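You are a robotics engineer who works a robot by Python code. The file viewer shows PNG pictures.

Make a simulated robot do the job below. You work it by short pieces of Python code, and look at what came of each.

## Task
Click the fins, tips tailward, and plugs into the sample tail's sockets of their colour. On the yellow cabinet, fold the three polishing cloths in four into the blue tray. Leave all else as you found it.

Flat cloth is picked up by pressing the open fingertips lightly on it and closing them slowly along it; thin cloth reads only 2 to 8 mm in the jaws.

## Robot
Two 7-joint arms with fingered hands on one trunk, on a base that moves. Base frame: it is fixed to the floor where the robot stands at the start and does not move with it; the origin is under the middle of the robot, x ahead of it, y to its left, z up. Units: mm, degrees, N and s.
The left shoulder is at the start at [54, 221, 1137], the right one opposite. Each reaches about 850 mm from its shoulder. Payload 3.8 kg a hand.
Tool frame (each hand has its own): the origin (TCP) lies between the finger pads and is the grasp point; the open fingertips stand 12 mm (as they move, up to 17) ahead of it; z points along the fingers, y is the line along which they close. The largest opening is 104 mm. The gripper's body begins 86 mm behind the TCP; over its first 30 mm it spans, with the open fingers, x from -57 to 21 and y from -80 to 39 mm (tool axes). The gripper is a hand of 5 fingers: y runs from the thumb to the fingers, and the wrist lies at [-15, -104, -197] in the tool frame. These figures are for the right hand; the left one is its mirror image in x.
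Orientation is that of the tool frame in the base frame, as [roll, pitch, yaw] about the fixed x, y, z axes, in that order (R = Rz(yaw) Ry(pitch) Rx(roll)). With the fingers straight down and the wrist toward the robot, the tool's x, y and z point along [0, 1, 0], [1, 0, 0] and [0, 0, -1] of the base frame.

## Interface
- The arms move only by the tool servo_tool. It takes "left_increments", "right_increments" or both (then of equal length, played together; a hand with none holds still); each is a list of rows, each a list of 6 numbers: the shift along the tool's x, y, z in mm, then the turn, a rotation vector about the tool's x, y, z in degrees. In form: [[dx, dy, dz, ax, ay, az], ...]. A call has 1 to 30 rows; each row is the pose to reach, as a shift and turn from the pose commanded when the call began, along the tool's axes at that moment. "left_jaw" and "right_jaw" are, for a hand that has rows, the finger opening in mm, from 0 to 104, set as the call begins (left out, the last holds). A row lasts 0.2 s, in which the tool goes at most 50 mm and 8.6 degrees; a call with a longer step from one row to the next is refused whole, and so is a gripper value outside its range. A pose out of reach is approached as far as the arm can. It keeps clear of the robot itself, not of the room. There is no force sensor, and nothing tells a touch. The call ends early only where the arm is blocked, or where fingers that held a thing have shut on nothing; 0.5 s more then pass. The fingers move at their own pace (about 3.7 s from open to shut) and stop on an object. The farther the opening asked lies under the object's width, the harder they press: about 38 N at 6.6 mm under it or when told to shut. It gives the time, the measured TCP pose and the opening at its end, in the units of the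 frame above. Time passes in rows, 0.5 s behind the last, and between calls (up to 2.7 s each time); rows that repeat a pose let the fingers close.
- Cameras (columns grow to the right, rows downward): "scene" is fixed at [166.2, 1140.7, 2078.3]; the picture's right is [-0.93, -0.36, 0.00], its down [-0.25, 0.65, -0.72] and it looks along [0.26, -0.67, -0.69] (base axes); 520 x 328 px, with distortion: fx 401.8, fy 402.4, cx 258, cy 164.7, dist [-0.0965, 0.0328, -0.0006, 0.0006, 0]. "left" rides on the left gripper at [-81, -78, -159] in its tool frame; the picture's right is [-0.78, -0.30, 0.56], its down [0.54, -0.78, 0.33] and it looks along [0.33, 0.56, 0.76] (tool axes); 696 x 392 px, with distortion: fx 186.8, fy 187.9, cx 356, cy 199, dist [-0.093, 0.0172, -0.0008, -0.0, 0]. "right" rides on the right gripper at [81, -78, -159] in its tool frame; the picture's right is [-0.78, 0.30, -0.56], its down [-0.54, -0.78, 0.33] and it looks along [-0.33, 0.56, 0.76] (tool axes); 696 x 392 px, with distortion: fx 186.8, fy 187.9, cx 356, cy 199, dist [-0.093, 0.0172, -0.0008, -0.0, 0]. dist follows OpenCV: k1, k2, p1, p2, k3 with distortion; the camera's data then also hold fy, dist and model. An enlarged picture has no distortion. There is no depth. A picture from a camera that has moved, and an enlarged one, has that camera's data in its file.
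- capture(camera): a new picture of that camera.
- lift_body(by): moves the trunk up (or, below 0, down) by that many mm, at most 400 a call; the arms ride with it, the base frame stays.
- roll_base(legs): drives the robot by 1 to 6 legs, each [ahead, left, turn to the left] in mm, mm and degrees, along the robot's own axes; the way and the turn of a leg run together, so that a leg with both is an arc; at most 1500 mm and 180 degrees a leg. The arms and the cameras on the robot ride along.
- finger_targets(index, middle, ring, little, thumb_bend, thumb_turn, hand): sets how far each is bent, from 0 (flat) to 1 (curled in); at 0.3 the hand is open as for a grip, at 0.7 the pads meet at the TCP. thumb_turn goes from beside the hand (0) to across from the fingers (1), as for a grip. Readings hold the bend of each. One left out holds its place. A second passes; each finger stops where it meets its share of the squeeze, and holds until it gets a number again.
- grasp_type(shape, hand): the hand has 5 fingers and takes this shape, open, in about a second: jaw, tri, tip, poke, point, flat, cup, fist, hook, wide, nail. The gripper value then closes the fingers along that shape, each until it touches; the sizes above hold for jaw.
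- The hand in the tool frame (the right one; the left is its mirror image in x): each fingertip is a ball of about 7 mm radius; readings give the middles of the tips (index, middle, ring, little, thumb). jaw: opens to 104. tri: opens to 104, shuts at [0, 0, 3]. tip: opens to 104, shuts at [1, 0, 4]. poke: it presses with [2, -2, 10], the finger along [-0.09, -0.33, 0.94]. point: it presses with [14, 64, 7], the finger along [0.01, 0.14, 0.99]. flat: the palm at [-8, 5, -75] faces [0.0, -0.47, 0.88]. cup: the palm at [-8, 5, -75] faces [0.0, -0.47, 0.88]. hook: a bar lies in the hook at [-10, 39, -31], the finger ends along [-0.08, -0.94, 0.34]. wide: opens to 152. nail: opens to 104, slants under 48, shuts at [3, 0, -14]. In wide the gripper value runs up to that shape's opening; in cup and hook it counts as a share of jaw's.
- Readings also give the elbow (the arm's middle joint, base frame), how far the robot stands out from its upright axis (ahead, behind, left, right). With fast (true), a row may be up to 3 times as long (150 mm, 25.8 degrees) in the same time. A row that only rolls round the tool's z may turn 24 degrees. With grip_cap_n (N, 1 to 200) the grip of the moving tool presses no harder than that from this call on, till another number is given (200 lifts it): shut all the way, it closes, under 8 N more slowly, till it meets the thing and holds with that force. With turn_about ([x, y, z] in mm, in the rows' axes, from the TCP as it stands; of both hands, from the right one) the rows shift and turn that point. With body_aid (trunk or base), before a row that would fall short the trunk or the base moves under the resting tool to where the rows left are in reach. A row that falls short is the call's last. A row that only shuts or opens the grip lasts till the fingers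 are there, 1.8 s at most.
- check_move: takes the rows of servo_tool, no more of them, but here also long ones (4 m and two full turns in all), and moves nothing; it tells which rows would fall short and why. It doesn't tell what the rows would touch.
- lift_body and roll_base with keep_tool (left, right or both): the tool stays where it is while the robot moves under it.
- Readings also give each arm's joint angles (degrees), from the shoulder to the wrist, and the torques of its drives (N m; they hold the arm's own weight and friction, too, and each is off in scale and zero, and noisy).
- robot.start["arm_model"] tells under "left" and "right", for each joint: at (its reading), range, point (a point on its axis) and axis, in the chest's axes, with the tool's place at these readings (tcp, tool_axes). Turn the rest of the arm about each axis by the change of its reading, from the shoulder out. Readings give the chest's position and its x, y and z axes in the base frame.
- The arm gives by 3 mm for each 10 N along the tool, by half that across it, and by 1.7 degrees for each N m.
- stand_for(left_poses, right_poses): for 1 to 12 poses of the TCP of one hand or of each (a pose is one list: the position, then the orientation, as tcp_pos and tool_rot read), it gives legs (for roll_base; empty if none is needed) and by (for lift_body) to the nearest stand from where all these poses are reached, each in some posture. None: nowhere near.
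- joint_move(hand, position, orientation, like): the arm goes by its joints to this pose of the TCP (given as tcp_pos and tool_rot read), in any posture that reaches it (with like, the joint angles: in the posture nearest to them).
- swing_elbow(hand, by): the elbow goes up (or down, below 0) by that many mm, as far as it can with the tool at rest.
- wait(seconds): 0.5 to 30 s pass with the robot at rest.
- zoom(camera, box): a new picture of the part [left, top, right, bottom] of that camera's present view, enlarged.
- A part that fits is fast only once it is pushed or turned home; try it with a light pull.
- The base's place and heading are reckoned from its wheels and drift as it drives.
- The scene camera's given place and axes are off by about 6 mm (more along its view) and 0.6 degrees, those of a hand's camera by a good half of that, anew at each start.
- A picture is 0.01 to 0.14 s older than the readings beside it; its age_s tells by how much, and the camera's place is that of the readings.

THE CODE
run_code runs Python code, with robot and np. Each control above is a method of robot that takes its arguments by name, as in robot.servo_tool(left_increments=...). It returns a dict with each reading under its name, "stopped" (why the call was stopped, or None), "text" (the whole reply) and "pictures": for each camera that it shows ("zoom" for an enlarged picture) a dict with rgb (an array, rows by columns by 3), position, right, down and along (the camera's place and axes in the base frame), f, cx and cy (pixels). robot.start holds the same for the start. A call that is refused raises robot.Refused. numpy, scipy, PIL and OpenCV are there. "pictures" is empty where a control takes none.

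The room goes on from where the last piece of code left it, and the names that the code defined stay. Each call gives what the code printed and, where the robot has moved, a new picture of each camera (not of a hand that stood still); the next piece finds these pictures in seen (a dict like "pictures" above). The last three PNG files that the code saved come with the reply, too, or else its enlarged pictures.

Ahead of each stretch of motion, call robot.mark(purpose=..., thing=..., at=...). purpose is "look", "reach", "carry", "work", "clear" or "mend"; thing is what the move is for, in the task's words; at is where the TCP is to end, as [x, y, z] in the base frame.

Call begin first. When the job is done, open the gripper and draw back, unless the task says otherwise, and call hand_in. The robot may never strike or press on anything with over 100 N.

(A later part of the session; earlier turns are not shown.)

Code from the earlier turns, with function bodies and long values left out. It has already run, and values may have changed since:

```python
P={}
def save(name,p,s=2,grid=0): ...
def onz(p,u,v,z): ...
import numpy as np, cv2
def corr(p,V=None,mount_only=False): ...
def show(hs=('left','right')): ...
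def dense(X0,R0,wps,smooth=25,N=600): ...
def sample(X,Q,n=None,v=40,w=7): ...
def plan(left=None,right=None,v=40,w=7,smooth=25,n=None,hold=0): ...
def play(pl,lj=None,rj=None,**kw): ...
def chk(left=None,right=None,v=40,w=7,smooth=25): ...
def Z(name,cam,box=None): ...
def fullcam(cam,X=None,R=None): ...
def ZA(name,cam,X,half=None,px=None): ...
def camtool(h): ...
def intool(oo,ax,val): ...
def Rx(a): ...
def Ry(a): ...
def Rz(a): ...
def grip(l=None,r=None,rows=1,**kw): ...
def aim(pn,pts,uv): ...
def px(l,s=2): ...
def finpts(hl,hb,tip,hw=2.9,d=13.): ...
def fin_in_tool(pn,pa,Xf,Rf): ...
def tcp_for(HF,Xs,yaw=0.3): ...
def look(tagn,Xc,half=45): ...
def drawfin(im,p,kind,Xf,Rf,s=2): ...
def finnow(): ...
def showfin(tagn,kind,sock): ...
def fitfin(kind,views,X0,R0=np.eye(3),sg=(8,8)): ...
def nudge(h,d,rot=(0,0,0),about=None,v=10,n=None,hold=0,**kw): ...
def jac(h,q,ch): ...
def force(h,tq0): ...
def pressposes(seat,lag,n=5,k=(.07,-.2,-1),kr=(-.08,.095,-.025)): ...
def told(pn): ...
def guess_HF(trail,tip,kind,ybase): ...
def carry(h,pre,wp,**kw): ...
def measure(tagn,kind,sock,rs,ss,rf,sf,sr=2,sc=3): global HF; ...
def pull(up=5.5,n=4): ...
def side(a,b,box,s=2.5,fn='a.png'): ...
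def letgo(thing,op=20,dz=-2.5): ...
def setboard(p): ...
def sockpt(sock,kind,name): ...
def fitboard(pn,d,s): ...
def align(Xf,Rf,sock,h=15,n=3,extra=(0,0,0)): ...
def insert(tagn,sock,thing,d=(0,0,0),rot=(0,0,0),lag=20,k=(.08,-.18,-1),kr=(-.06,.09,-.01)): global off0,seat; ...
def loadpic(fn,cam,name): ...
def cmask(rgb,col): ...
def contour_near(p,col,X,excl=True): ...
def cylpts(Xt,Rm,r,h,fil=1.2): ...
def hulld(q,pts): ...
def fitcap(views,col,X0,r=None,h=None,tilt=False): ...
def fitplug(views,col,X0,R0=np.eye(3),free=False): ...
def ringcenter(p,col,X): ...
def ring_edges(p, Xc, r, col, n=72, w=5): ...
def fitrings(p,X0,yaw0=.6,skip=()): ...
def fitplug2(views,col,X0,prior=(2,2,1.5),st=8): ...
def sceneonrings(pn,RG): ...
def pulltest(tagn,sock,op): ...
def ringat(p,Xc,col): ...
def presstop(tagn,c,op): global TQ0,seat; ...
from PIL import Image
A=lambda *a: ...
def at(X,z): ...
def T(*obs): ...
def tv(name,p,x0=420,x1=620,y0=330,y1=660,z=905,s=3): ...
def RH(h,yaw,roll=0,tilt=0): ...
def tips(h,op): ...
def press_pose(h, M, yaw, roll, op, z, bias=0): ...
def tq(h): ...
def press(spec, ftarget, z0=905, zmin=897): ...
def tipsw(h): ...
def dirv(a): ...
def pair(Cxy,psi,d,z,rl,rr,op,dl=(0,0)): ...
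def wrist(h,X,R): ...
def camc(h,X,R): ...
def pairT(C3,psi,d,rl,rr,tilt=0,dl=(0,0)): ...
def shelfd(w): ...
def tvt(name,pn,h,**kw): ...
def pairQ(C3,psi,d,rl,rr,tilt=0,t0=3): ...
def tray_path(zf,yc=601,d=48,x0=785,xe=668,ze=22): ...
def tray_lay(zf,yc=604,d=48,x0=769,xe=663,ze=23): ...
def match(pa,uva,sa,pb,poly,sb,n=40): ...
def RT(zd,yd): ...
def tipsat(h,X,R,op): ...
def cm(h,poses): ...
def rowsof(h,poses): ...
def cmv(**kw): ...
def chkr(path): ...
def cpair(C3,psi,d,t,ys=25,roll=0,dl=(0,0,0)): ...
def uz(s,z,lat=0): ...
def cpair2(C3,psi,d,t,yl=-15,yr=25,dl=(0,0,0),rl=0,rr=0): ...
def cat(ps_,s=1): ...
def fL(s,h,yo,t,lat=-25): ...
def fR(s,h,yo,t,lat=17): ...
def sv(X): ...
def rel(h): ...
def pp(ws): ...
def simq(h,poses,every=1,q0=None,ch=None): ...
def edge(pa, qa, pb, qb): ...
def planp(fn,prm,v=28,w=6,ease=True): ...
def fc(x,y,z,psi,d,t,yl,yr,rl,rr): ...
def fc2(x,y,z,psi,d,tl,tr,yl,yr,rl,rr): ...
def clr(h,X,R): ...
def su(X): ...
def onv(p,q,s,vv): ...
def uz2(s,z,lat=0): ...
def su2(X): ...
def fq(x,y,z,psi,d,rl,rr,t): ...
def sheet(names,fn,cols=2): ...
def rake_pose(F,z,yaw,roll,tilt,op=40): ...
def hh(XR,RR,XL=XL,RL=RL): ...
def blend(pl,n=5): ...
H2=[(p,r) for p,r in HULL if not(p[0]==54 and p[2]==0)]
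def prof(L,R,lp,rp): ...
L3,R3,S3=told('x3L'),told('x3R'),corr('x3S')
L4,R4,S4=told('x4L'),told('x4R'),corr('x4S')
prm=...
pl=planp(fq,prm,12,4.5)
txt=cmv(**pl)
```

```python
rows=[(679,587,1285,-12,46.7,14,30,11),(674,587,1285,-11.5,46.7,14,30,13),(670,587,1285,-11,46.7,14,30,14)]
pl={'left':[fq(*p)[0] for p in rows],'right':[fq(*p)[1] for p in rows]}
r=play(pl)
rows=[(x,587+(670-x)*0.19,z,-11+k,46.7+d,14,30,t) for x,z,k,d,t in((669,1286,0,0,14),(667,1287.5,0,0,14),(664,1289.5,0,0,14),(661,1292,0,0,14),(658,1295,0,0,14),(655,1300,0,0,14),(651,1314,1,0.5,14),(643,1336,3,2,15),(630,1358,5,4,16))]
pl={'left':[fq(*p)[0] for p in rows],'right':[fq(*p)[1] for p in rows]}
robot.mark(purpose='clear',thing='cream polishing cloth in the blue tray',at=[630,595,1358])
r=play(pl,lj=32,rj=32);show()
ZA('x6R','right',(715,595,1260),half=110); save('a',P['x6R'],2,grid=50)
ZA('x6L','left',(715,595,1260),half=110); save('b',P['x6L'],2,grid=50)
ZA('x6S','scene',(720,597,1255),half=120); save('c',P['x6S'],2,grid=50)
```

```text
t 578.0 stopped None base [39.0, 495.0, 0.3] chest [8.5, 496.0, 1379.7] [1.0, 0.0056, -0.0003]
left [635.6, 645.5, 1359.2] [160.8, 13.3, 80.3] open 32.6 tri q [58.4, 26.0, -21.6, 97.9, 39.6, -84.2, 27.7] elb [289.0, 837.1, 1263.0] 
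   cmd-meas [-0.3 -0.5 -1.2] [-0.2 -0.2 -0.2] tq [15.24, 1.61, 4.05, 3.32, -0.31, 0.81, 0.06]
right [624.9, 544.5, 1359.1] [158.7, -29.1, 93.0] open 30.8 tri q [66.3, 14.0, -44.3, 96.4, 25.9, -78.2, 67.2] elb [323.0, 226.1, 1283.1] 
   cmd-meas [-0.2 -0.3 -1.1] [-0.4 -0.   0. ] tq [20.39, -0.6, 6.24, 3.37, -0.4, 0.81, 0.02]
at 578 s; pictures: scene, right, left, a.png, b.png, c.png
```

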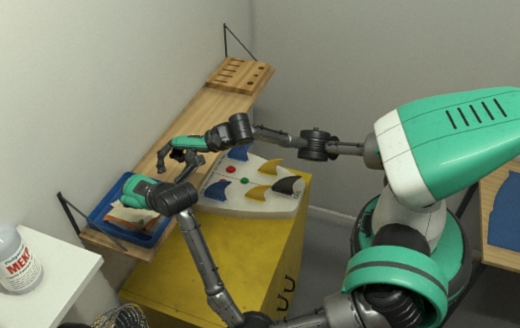

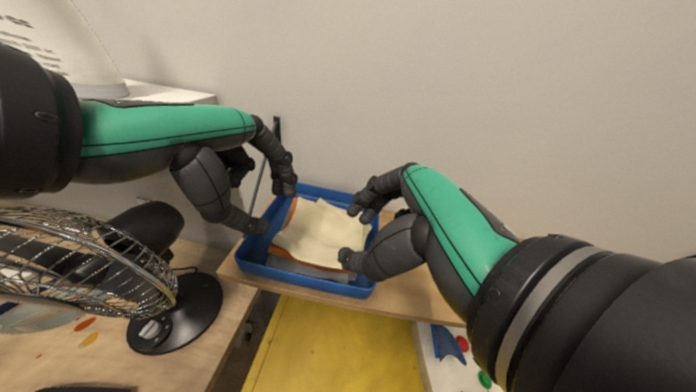

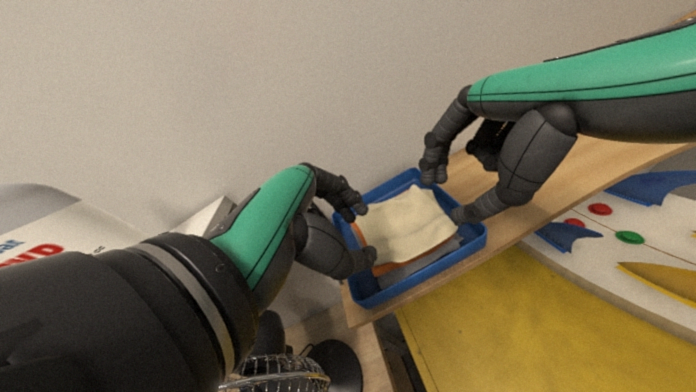

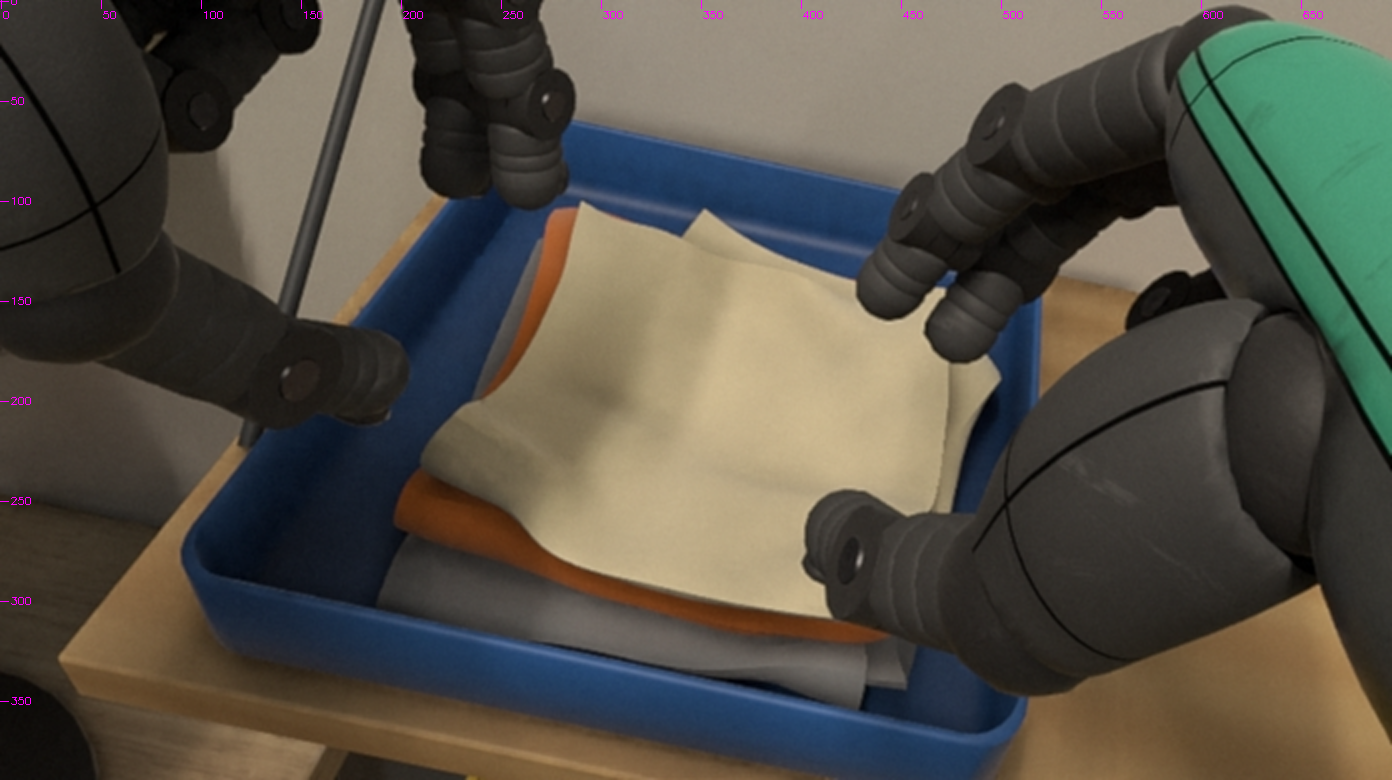

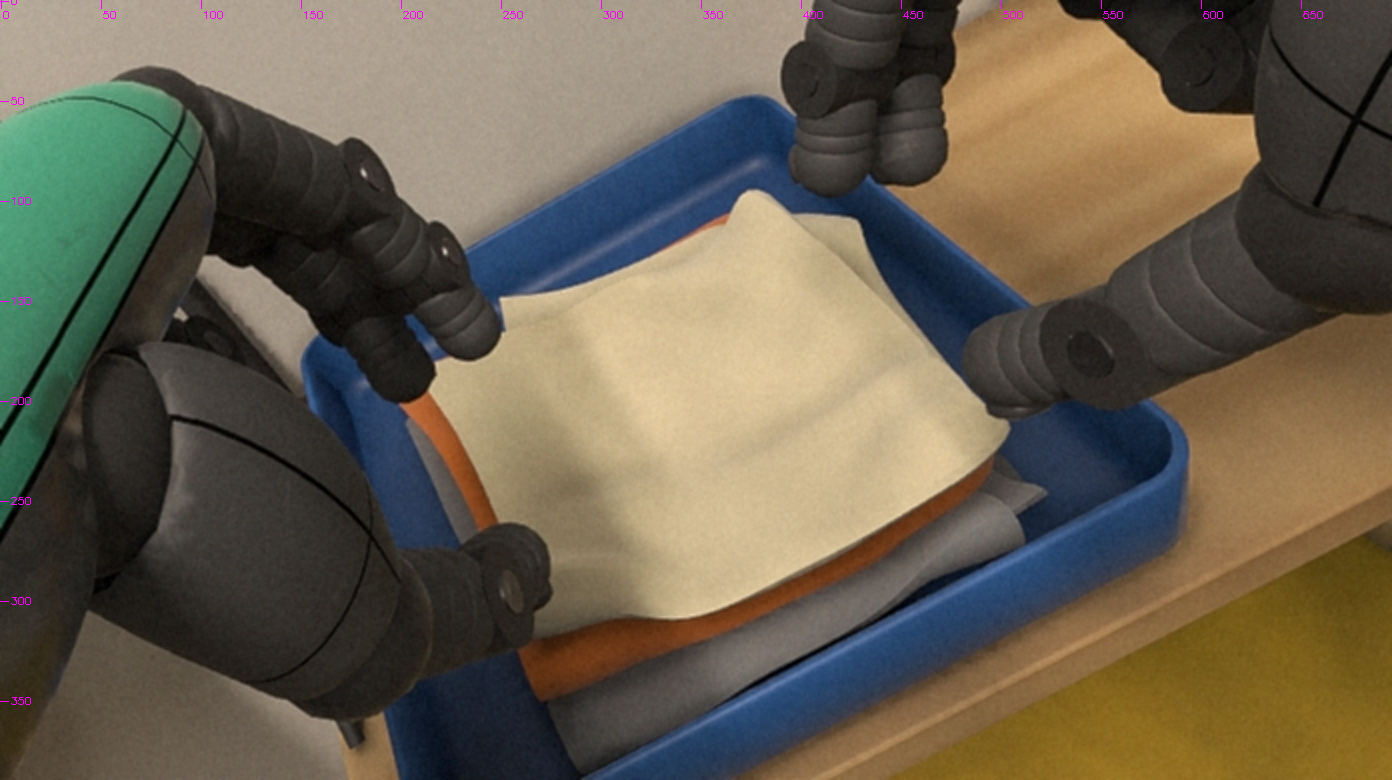

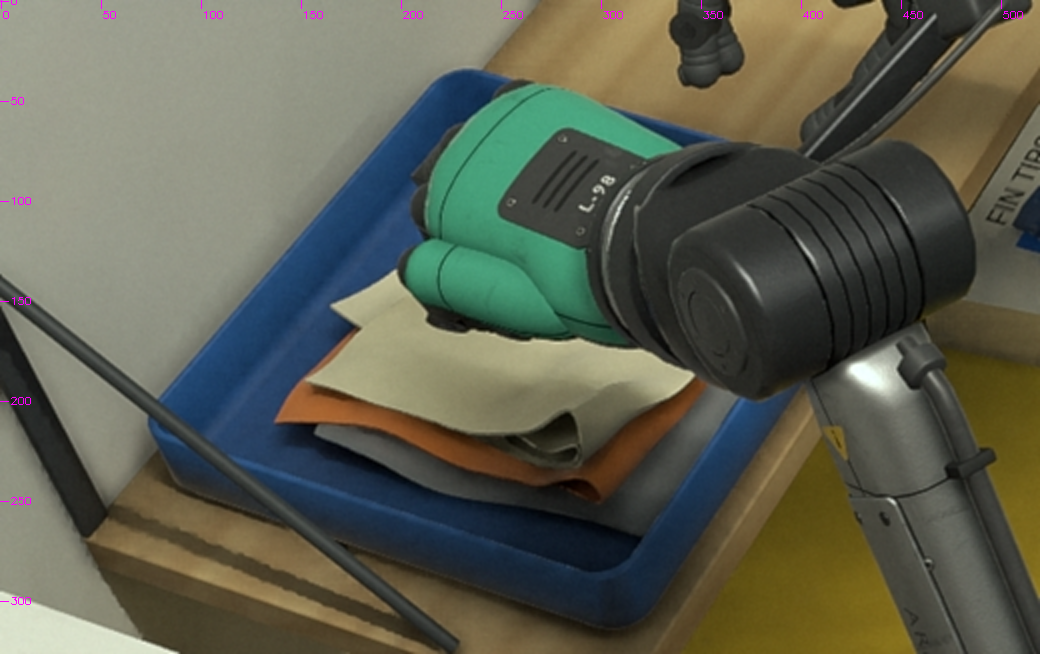

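```python
L6_,R6_,S6_=told('x6L'),told('x6R'),corr('x6S')
print('C',T((R6_,(581,202),2),(S6_,(307,380),2)),'B',T((R6_,(706,210),2),(S6_,(331,306),2)))
print('loop top',T((R6_,(455,412),2),(S6_,(572,412),2)),T((R6_,(478,401),2),(S6_,(505,437),2)),T((R6_,(421,468),2),(S6_,(578,462),2)))
print('orange front corner',T((R6_,(396,524),2),(S6_,(598,501),2)))
for z in (1265,1275,1285,1295): print(z,onz(S6_,*px((572,412)),z),onz(R6_,*px((455,412)),z),onz(R6_,*px((432,440)),z))
tvt('a.png','x6R','right',box=(600,840,480,720,4),z=1260)
tvt('b.png','x6L','left',box=(600,840,480,720,4),z=1260)
ZA('x6S2','scene',(680,660,1270),half=40); save('c',P['x6S2'],2,grid=50)
```

```text
C (array([ 770.2,  658.8, 1269. ]), [0.8, 0.8]) B (array([ 789.4,  620.7, 1260.9]), [0.6, 0.6])
loop top (array([ 661.2,  649.3, 1286.4]), [0.3, 0.3]) (array([ 687.1,  655.6, 1264.9]), [3.7, 3.7]) (array([ 657.1,  657.4, 1268.6]), [1.3, 1.3])
orange front corner (array([ 649.3,  661.6, 1254.5]), [1.5, 1.5])
1265 [ 674.8  636.  1265. ] [ 677.2  659.1 1265. ] [ 666.9  660.4 1265. ]
1275 [ 668.6  642.2 1275. ] [ 669.6  654.5 1275. ] [ 659.7  655.7 1275. ]
1285 [ 662.4  648.4 1285. ] [ 661.9  649.9 1285. ] [ 652.5  651.1 1285. ]
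1295 [ 656.1  654.6 1295. ] [ 654.3  645.4 1295. ] [ 645.3  646.5 1295. ]
at 578 s; pictures: a.png, b.png, c.png
```

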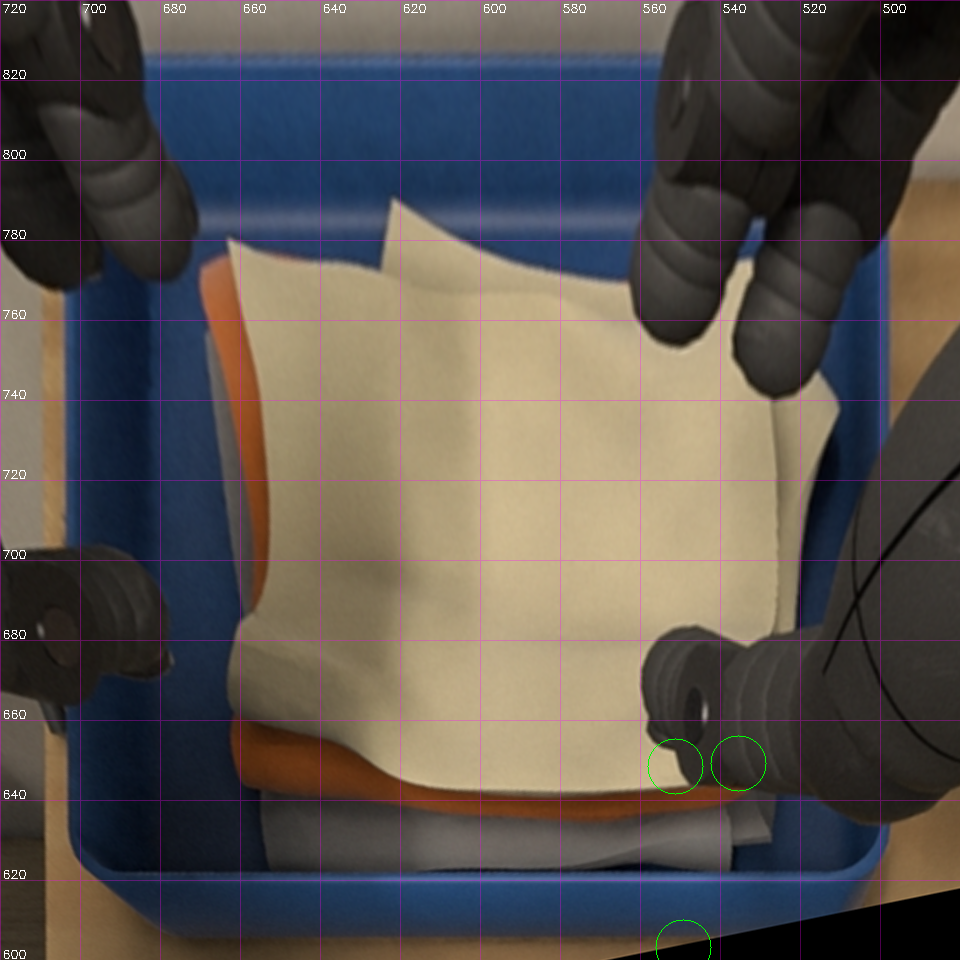

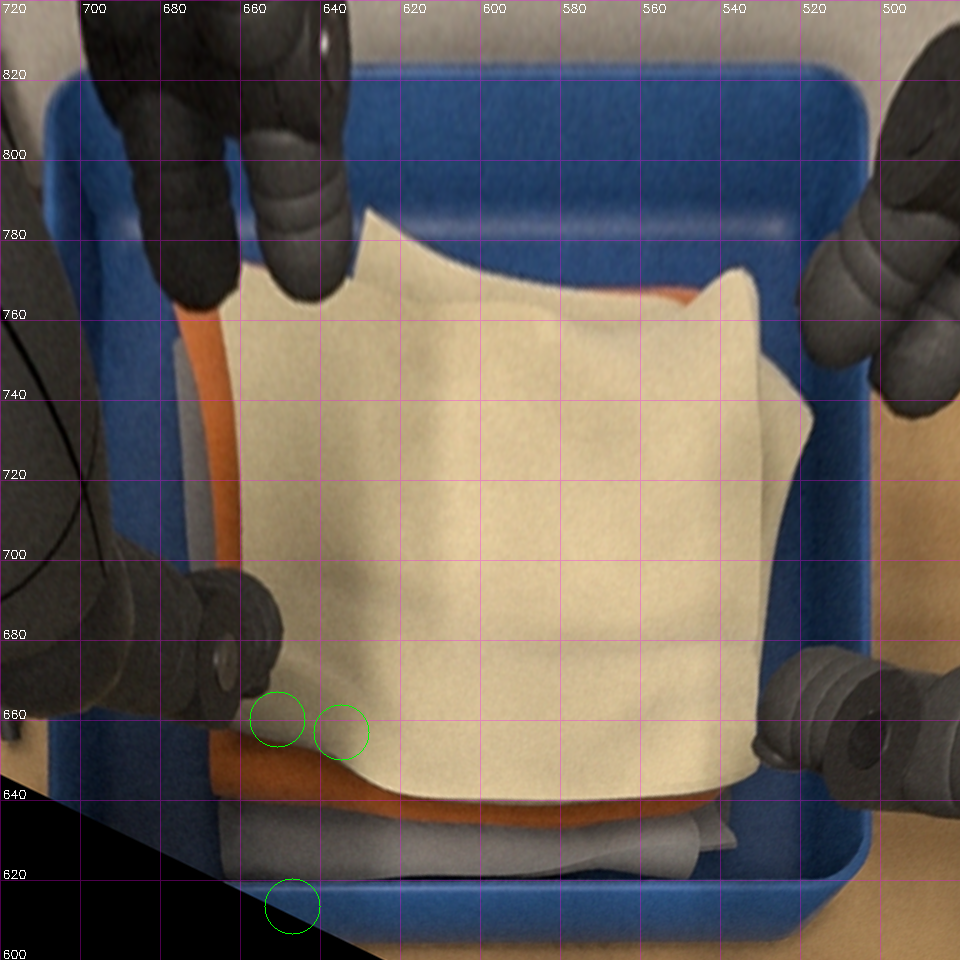

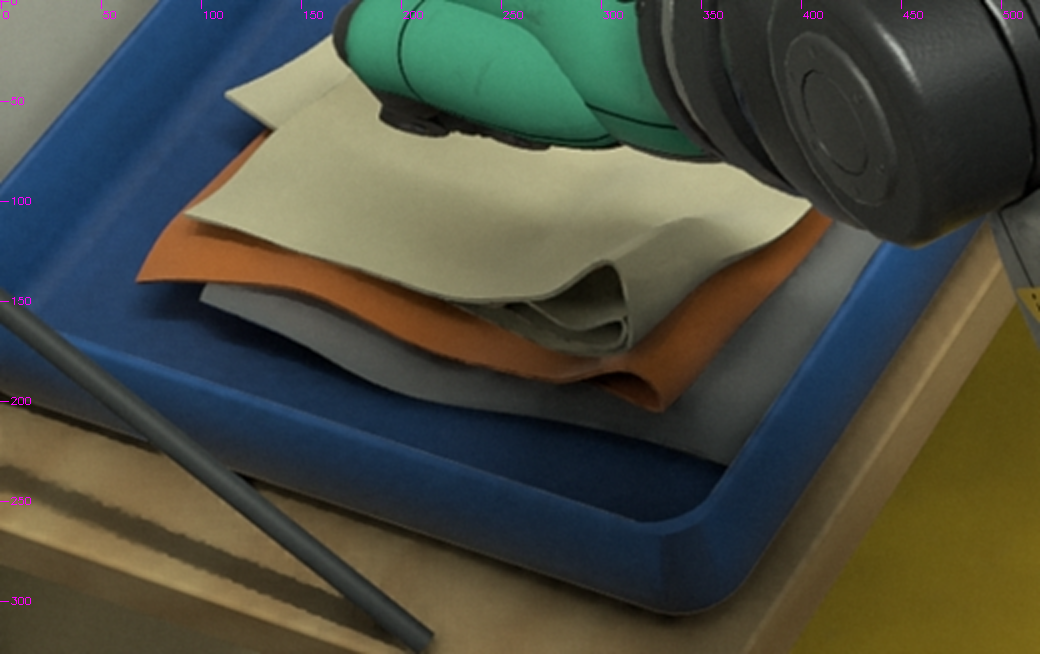

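```python
wl=(A(480,670,1335),RH('left',0,14,22));wr=(A(480,440,1320),RH('right',0,22,20))
pl=plan(left=[(A(570,655,1358),RH('left',-3,14,19)),wl],right=[(A(560,505,1355),RH('right',-3,27,18)),wr],v=26,w=6,smooth=30)
txt=cmv(**pl);print(len(pl['left']),txt[:60]);simq('left',pl['left'],4);simq('right',pl['right'],4)
if txt.startswith('every'):
    robot.mark(purpose='clear',thing='the blue tray with the three folded cloths',at=[480,440,1320])
    r=play(pl,lj=90,rj=90);show()
    ZA('y1S','scene',(720,597,1255),half=130); save('a',P['y1S'],2)
    ZA('y1T','scene',(600,80,980),half=260); save('b',P['y1T'],2)
    ZA('y1R','right',(600,80,980),half=300); save('c',P['y1R'],2)
```

```text
9 every row is in reach
left fingertips at the last pose, as n
l [ 624.  647. 1358.] [ 57.  27. -21. 101.  39. -85.  30.] 0.0 elb [ 283.  841. 1258.] wr [ 470.  721. 1501.]
l [ 542.  660. 1350.] [ 47.  33. -17. 123.  36. -95.  42.] 0.0 elb [ 249.  869. 1230.] wr [ 379.  717. 1492.]
l [ 480.  670. 1335.] [ 36.  37. -11. 138.  35. -99.  47.] 0.0 elb [ 210.  889. 1207.] wr [ 310.  719. 1471.]
r [ 613.  537. 1357.] [ 66.  15. -44. 100.  26. -81.  68.] 0.0 elb [ 320.  220. 1280.] wr [ 449.  448. 1480.]
r [ 535.  485. 1344.] [ 60.  25. -42. 120.  27. -94.  73.] 0.0 elb [ 297.  172. 1261.] wr [ 371.  411. 1475.]
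r [ 480.  440. 1320.] [ 52.  35. -38. 136.  30. -96.  72.] 0.0 elb [ 260.  121. 1244.] wr [ 315.  370. 1453.]
t 580.4 stopped None base [39.0, 495.0, 0.3] chest [8.9, 496.1, 1379.6] [1.0, 0.0056, -0.0006]
left [479.7, 669.7, 1336.8] [158.2, 13.9, 90.1] open 90.8 tri q [37.7, 38.1, -11.4, 138.3, 36.1, -98.8, 48.4] elb [212.0, 894.0, 1213.0] 
   cmd-meas [ 0.3  0.3 -1.8] [-0.1 -0.2 -0.1] tq [10.54, 4.03, 3.61, 1.08, -0.64, 0.69, 0.0]
right [481.0, 440.5, 1320.5] [160.2, -22.4, 90.2] open 93.3 tri q [51.6, 35.7, -37.2, 135.5, 30.8, -95.6, 72.4] elb [258.9, 121.0, 1245.2] 
   cmd-meas [-1.  -0.5 -0.5] [-0.4 -0.2 -0.3] tq [15.37, 0.86, 5.66, 1.6, -0.44, 0.63, -0.04]
at 580 s; pictures: scene, right, left, a.png, b.png, c.png
```

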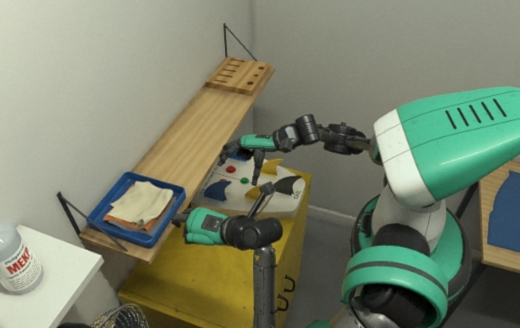

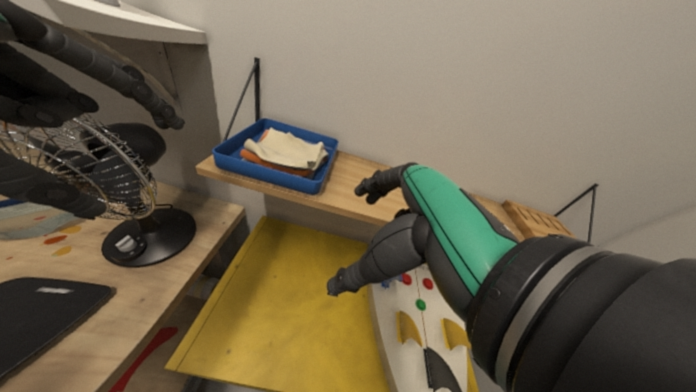

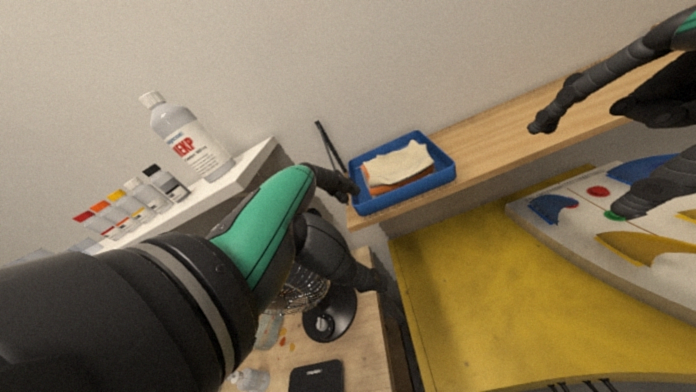

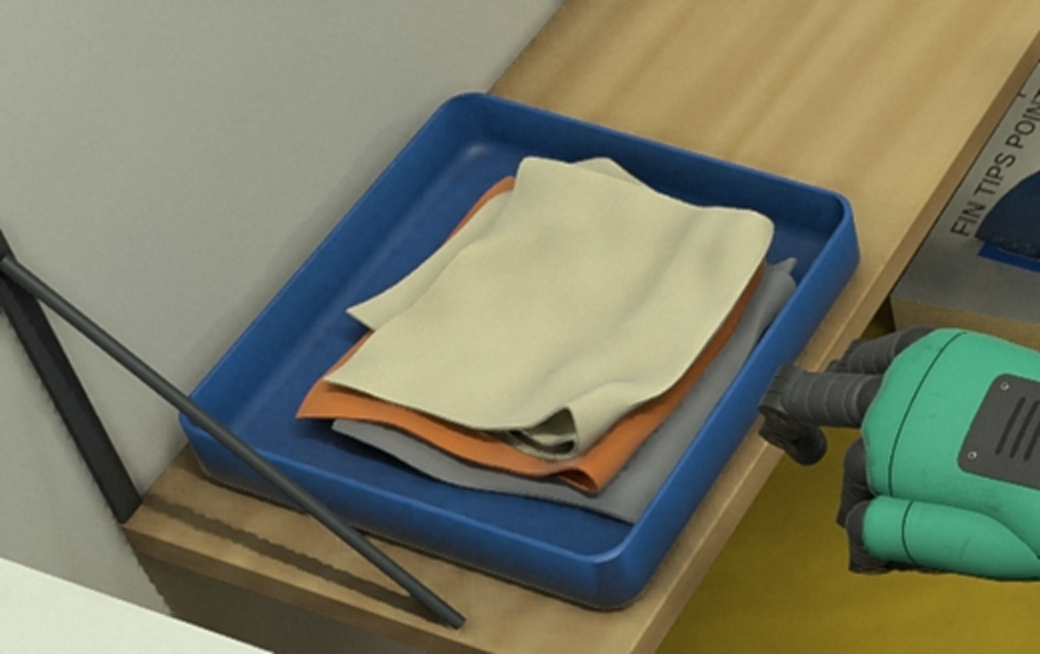

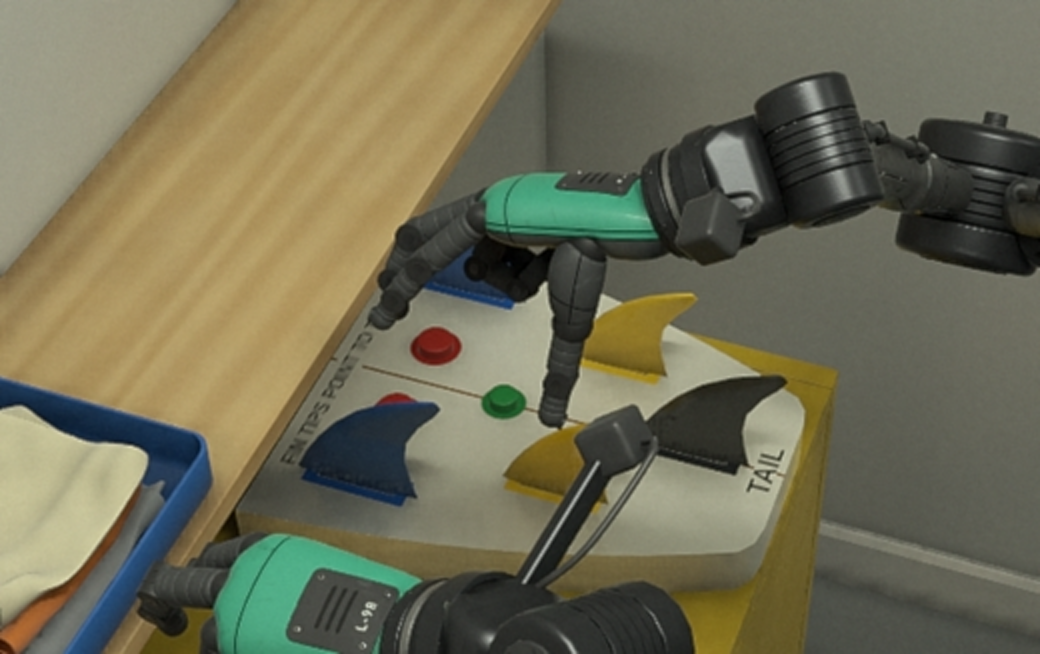

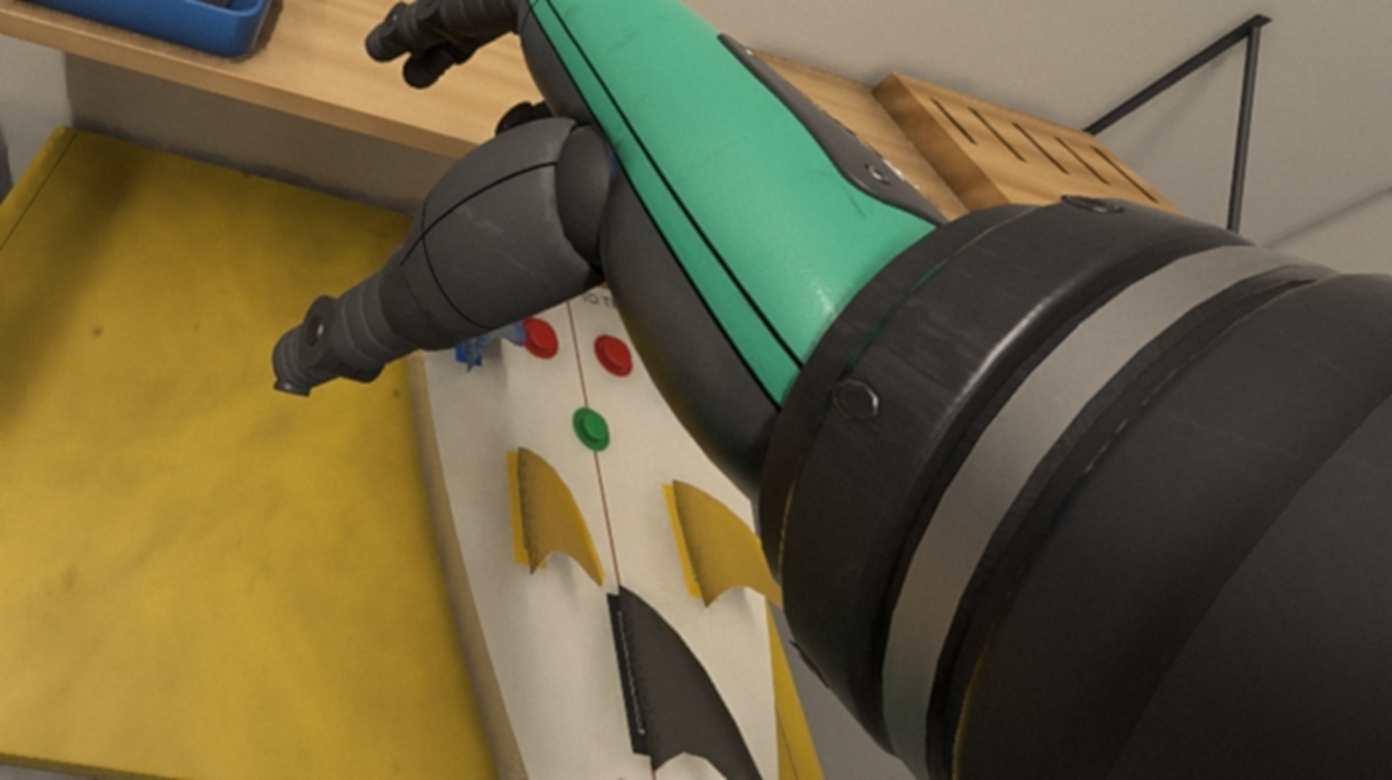

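```python
now=Z('y2S','scene')['rgb'];st=robot.start['pictures']['scene']['rgb']
Image.fromarray(cv2.resize(np.vstack([st,now]),None,fx=2,fy=2,interpolation=cv2.INTER_CUBIC)).save('a.png')
ZA('y2L','left',(640,130,990),half=260); save('b',P['y2L'],2)
ZA('y2R','right',(720,597,1260),half=90); save('c',P['y2R'],2)
```

```text
at 580 s; pictures: a.png, b.png, c.png
```

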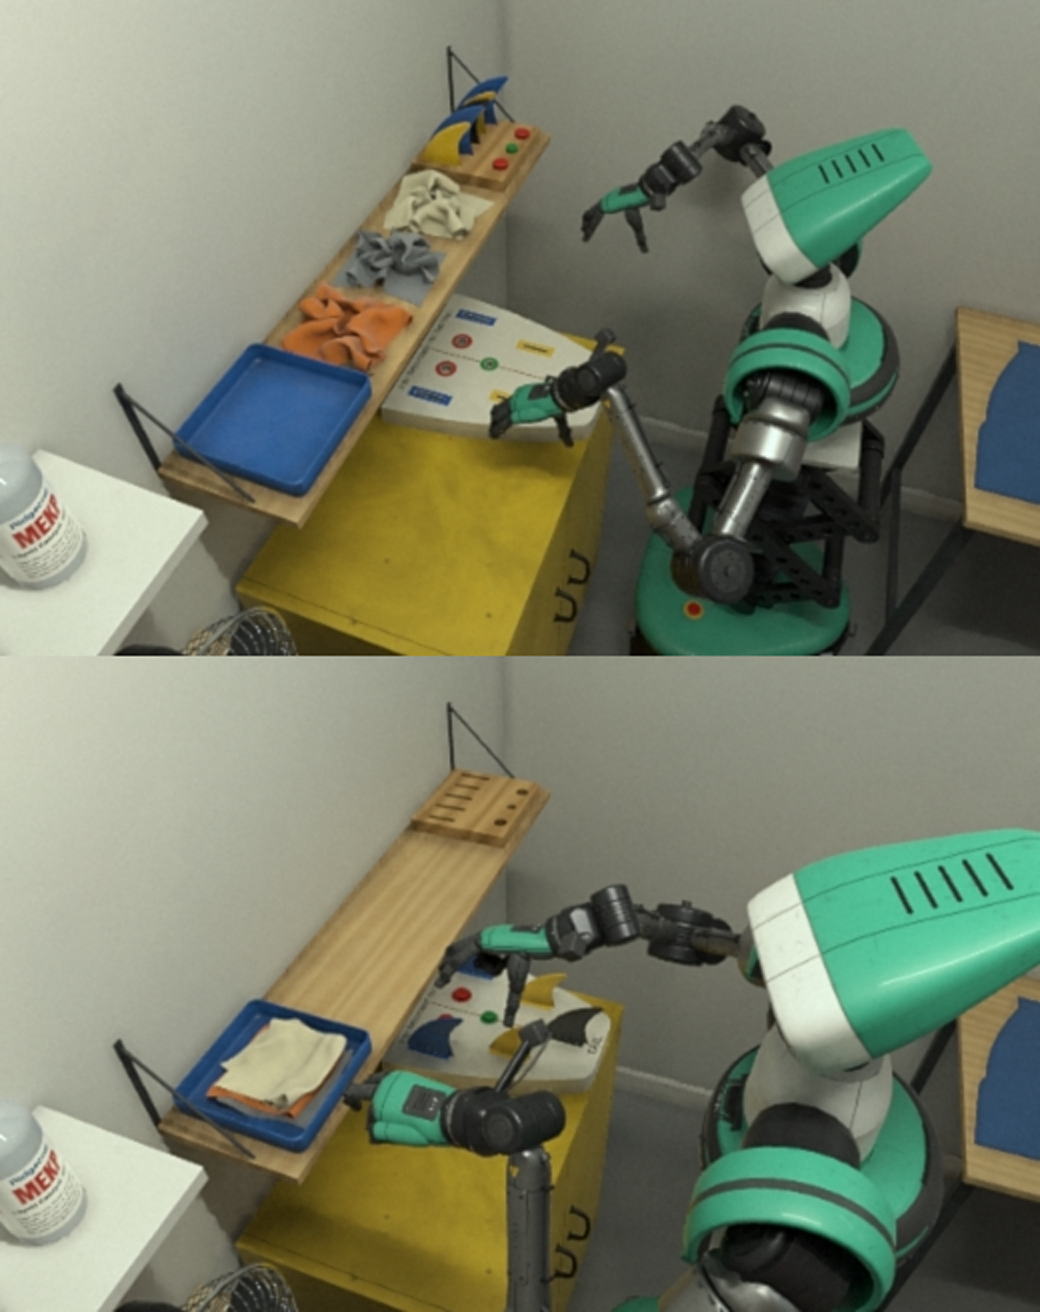

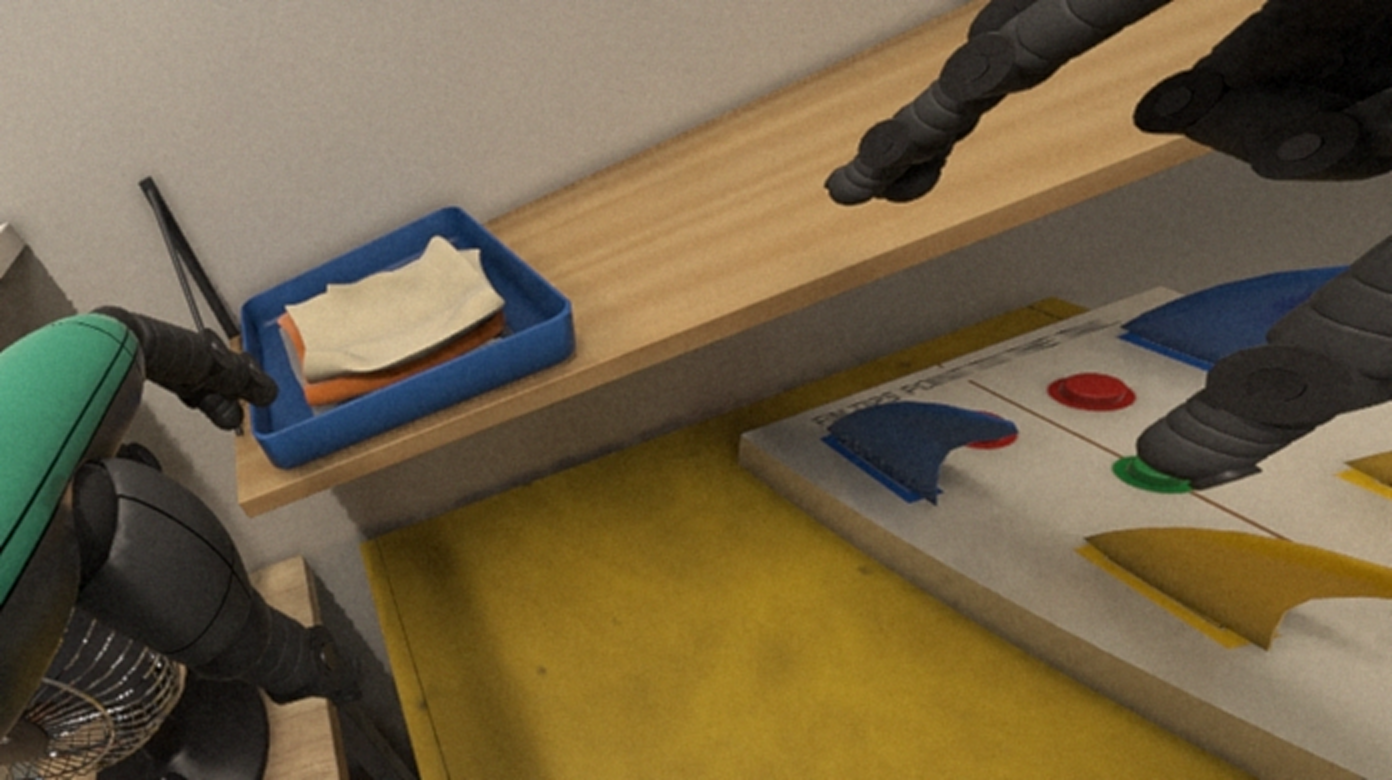

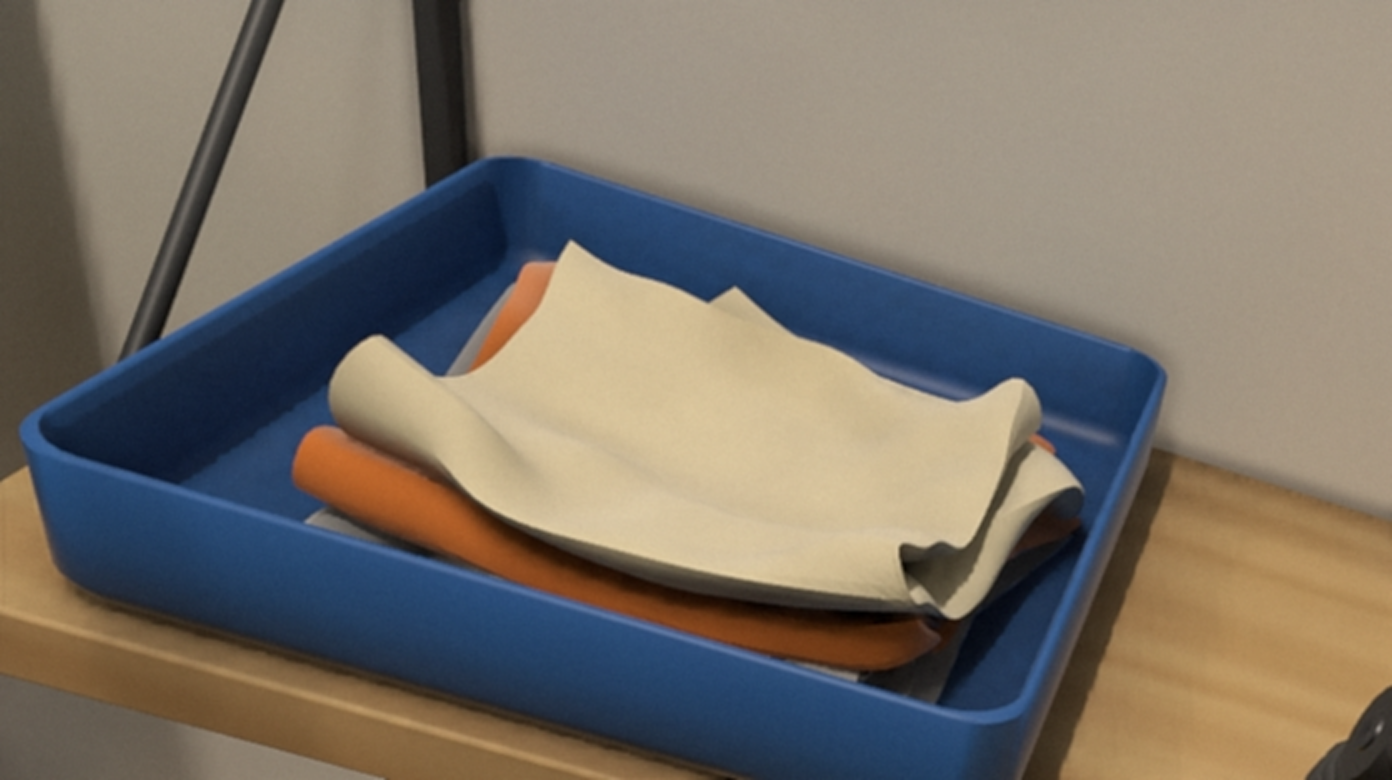

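Request:
hand_in()

```text
Handed in.
```

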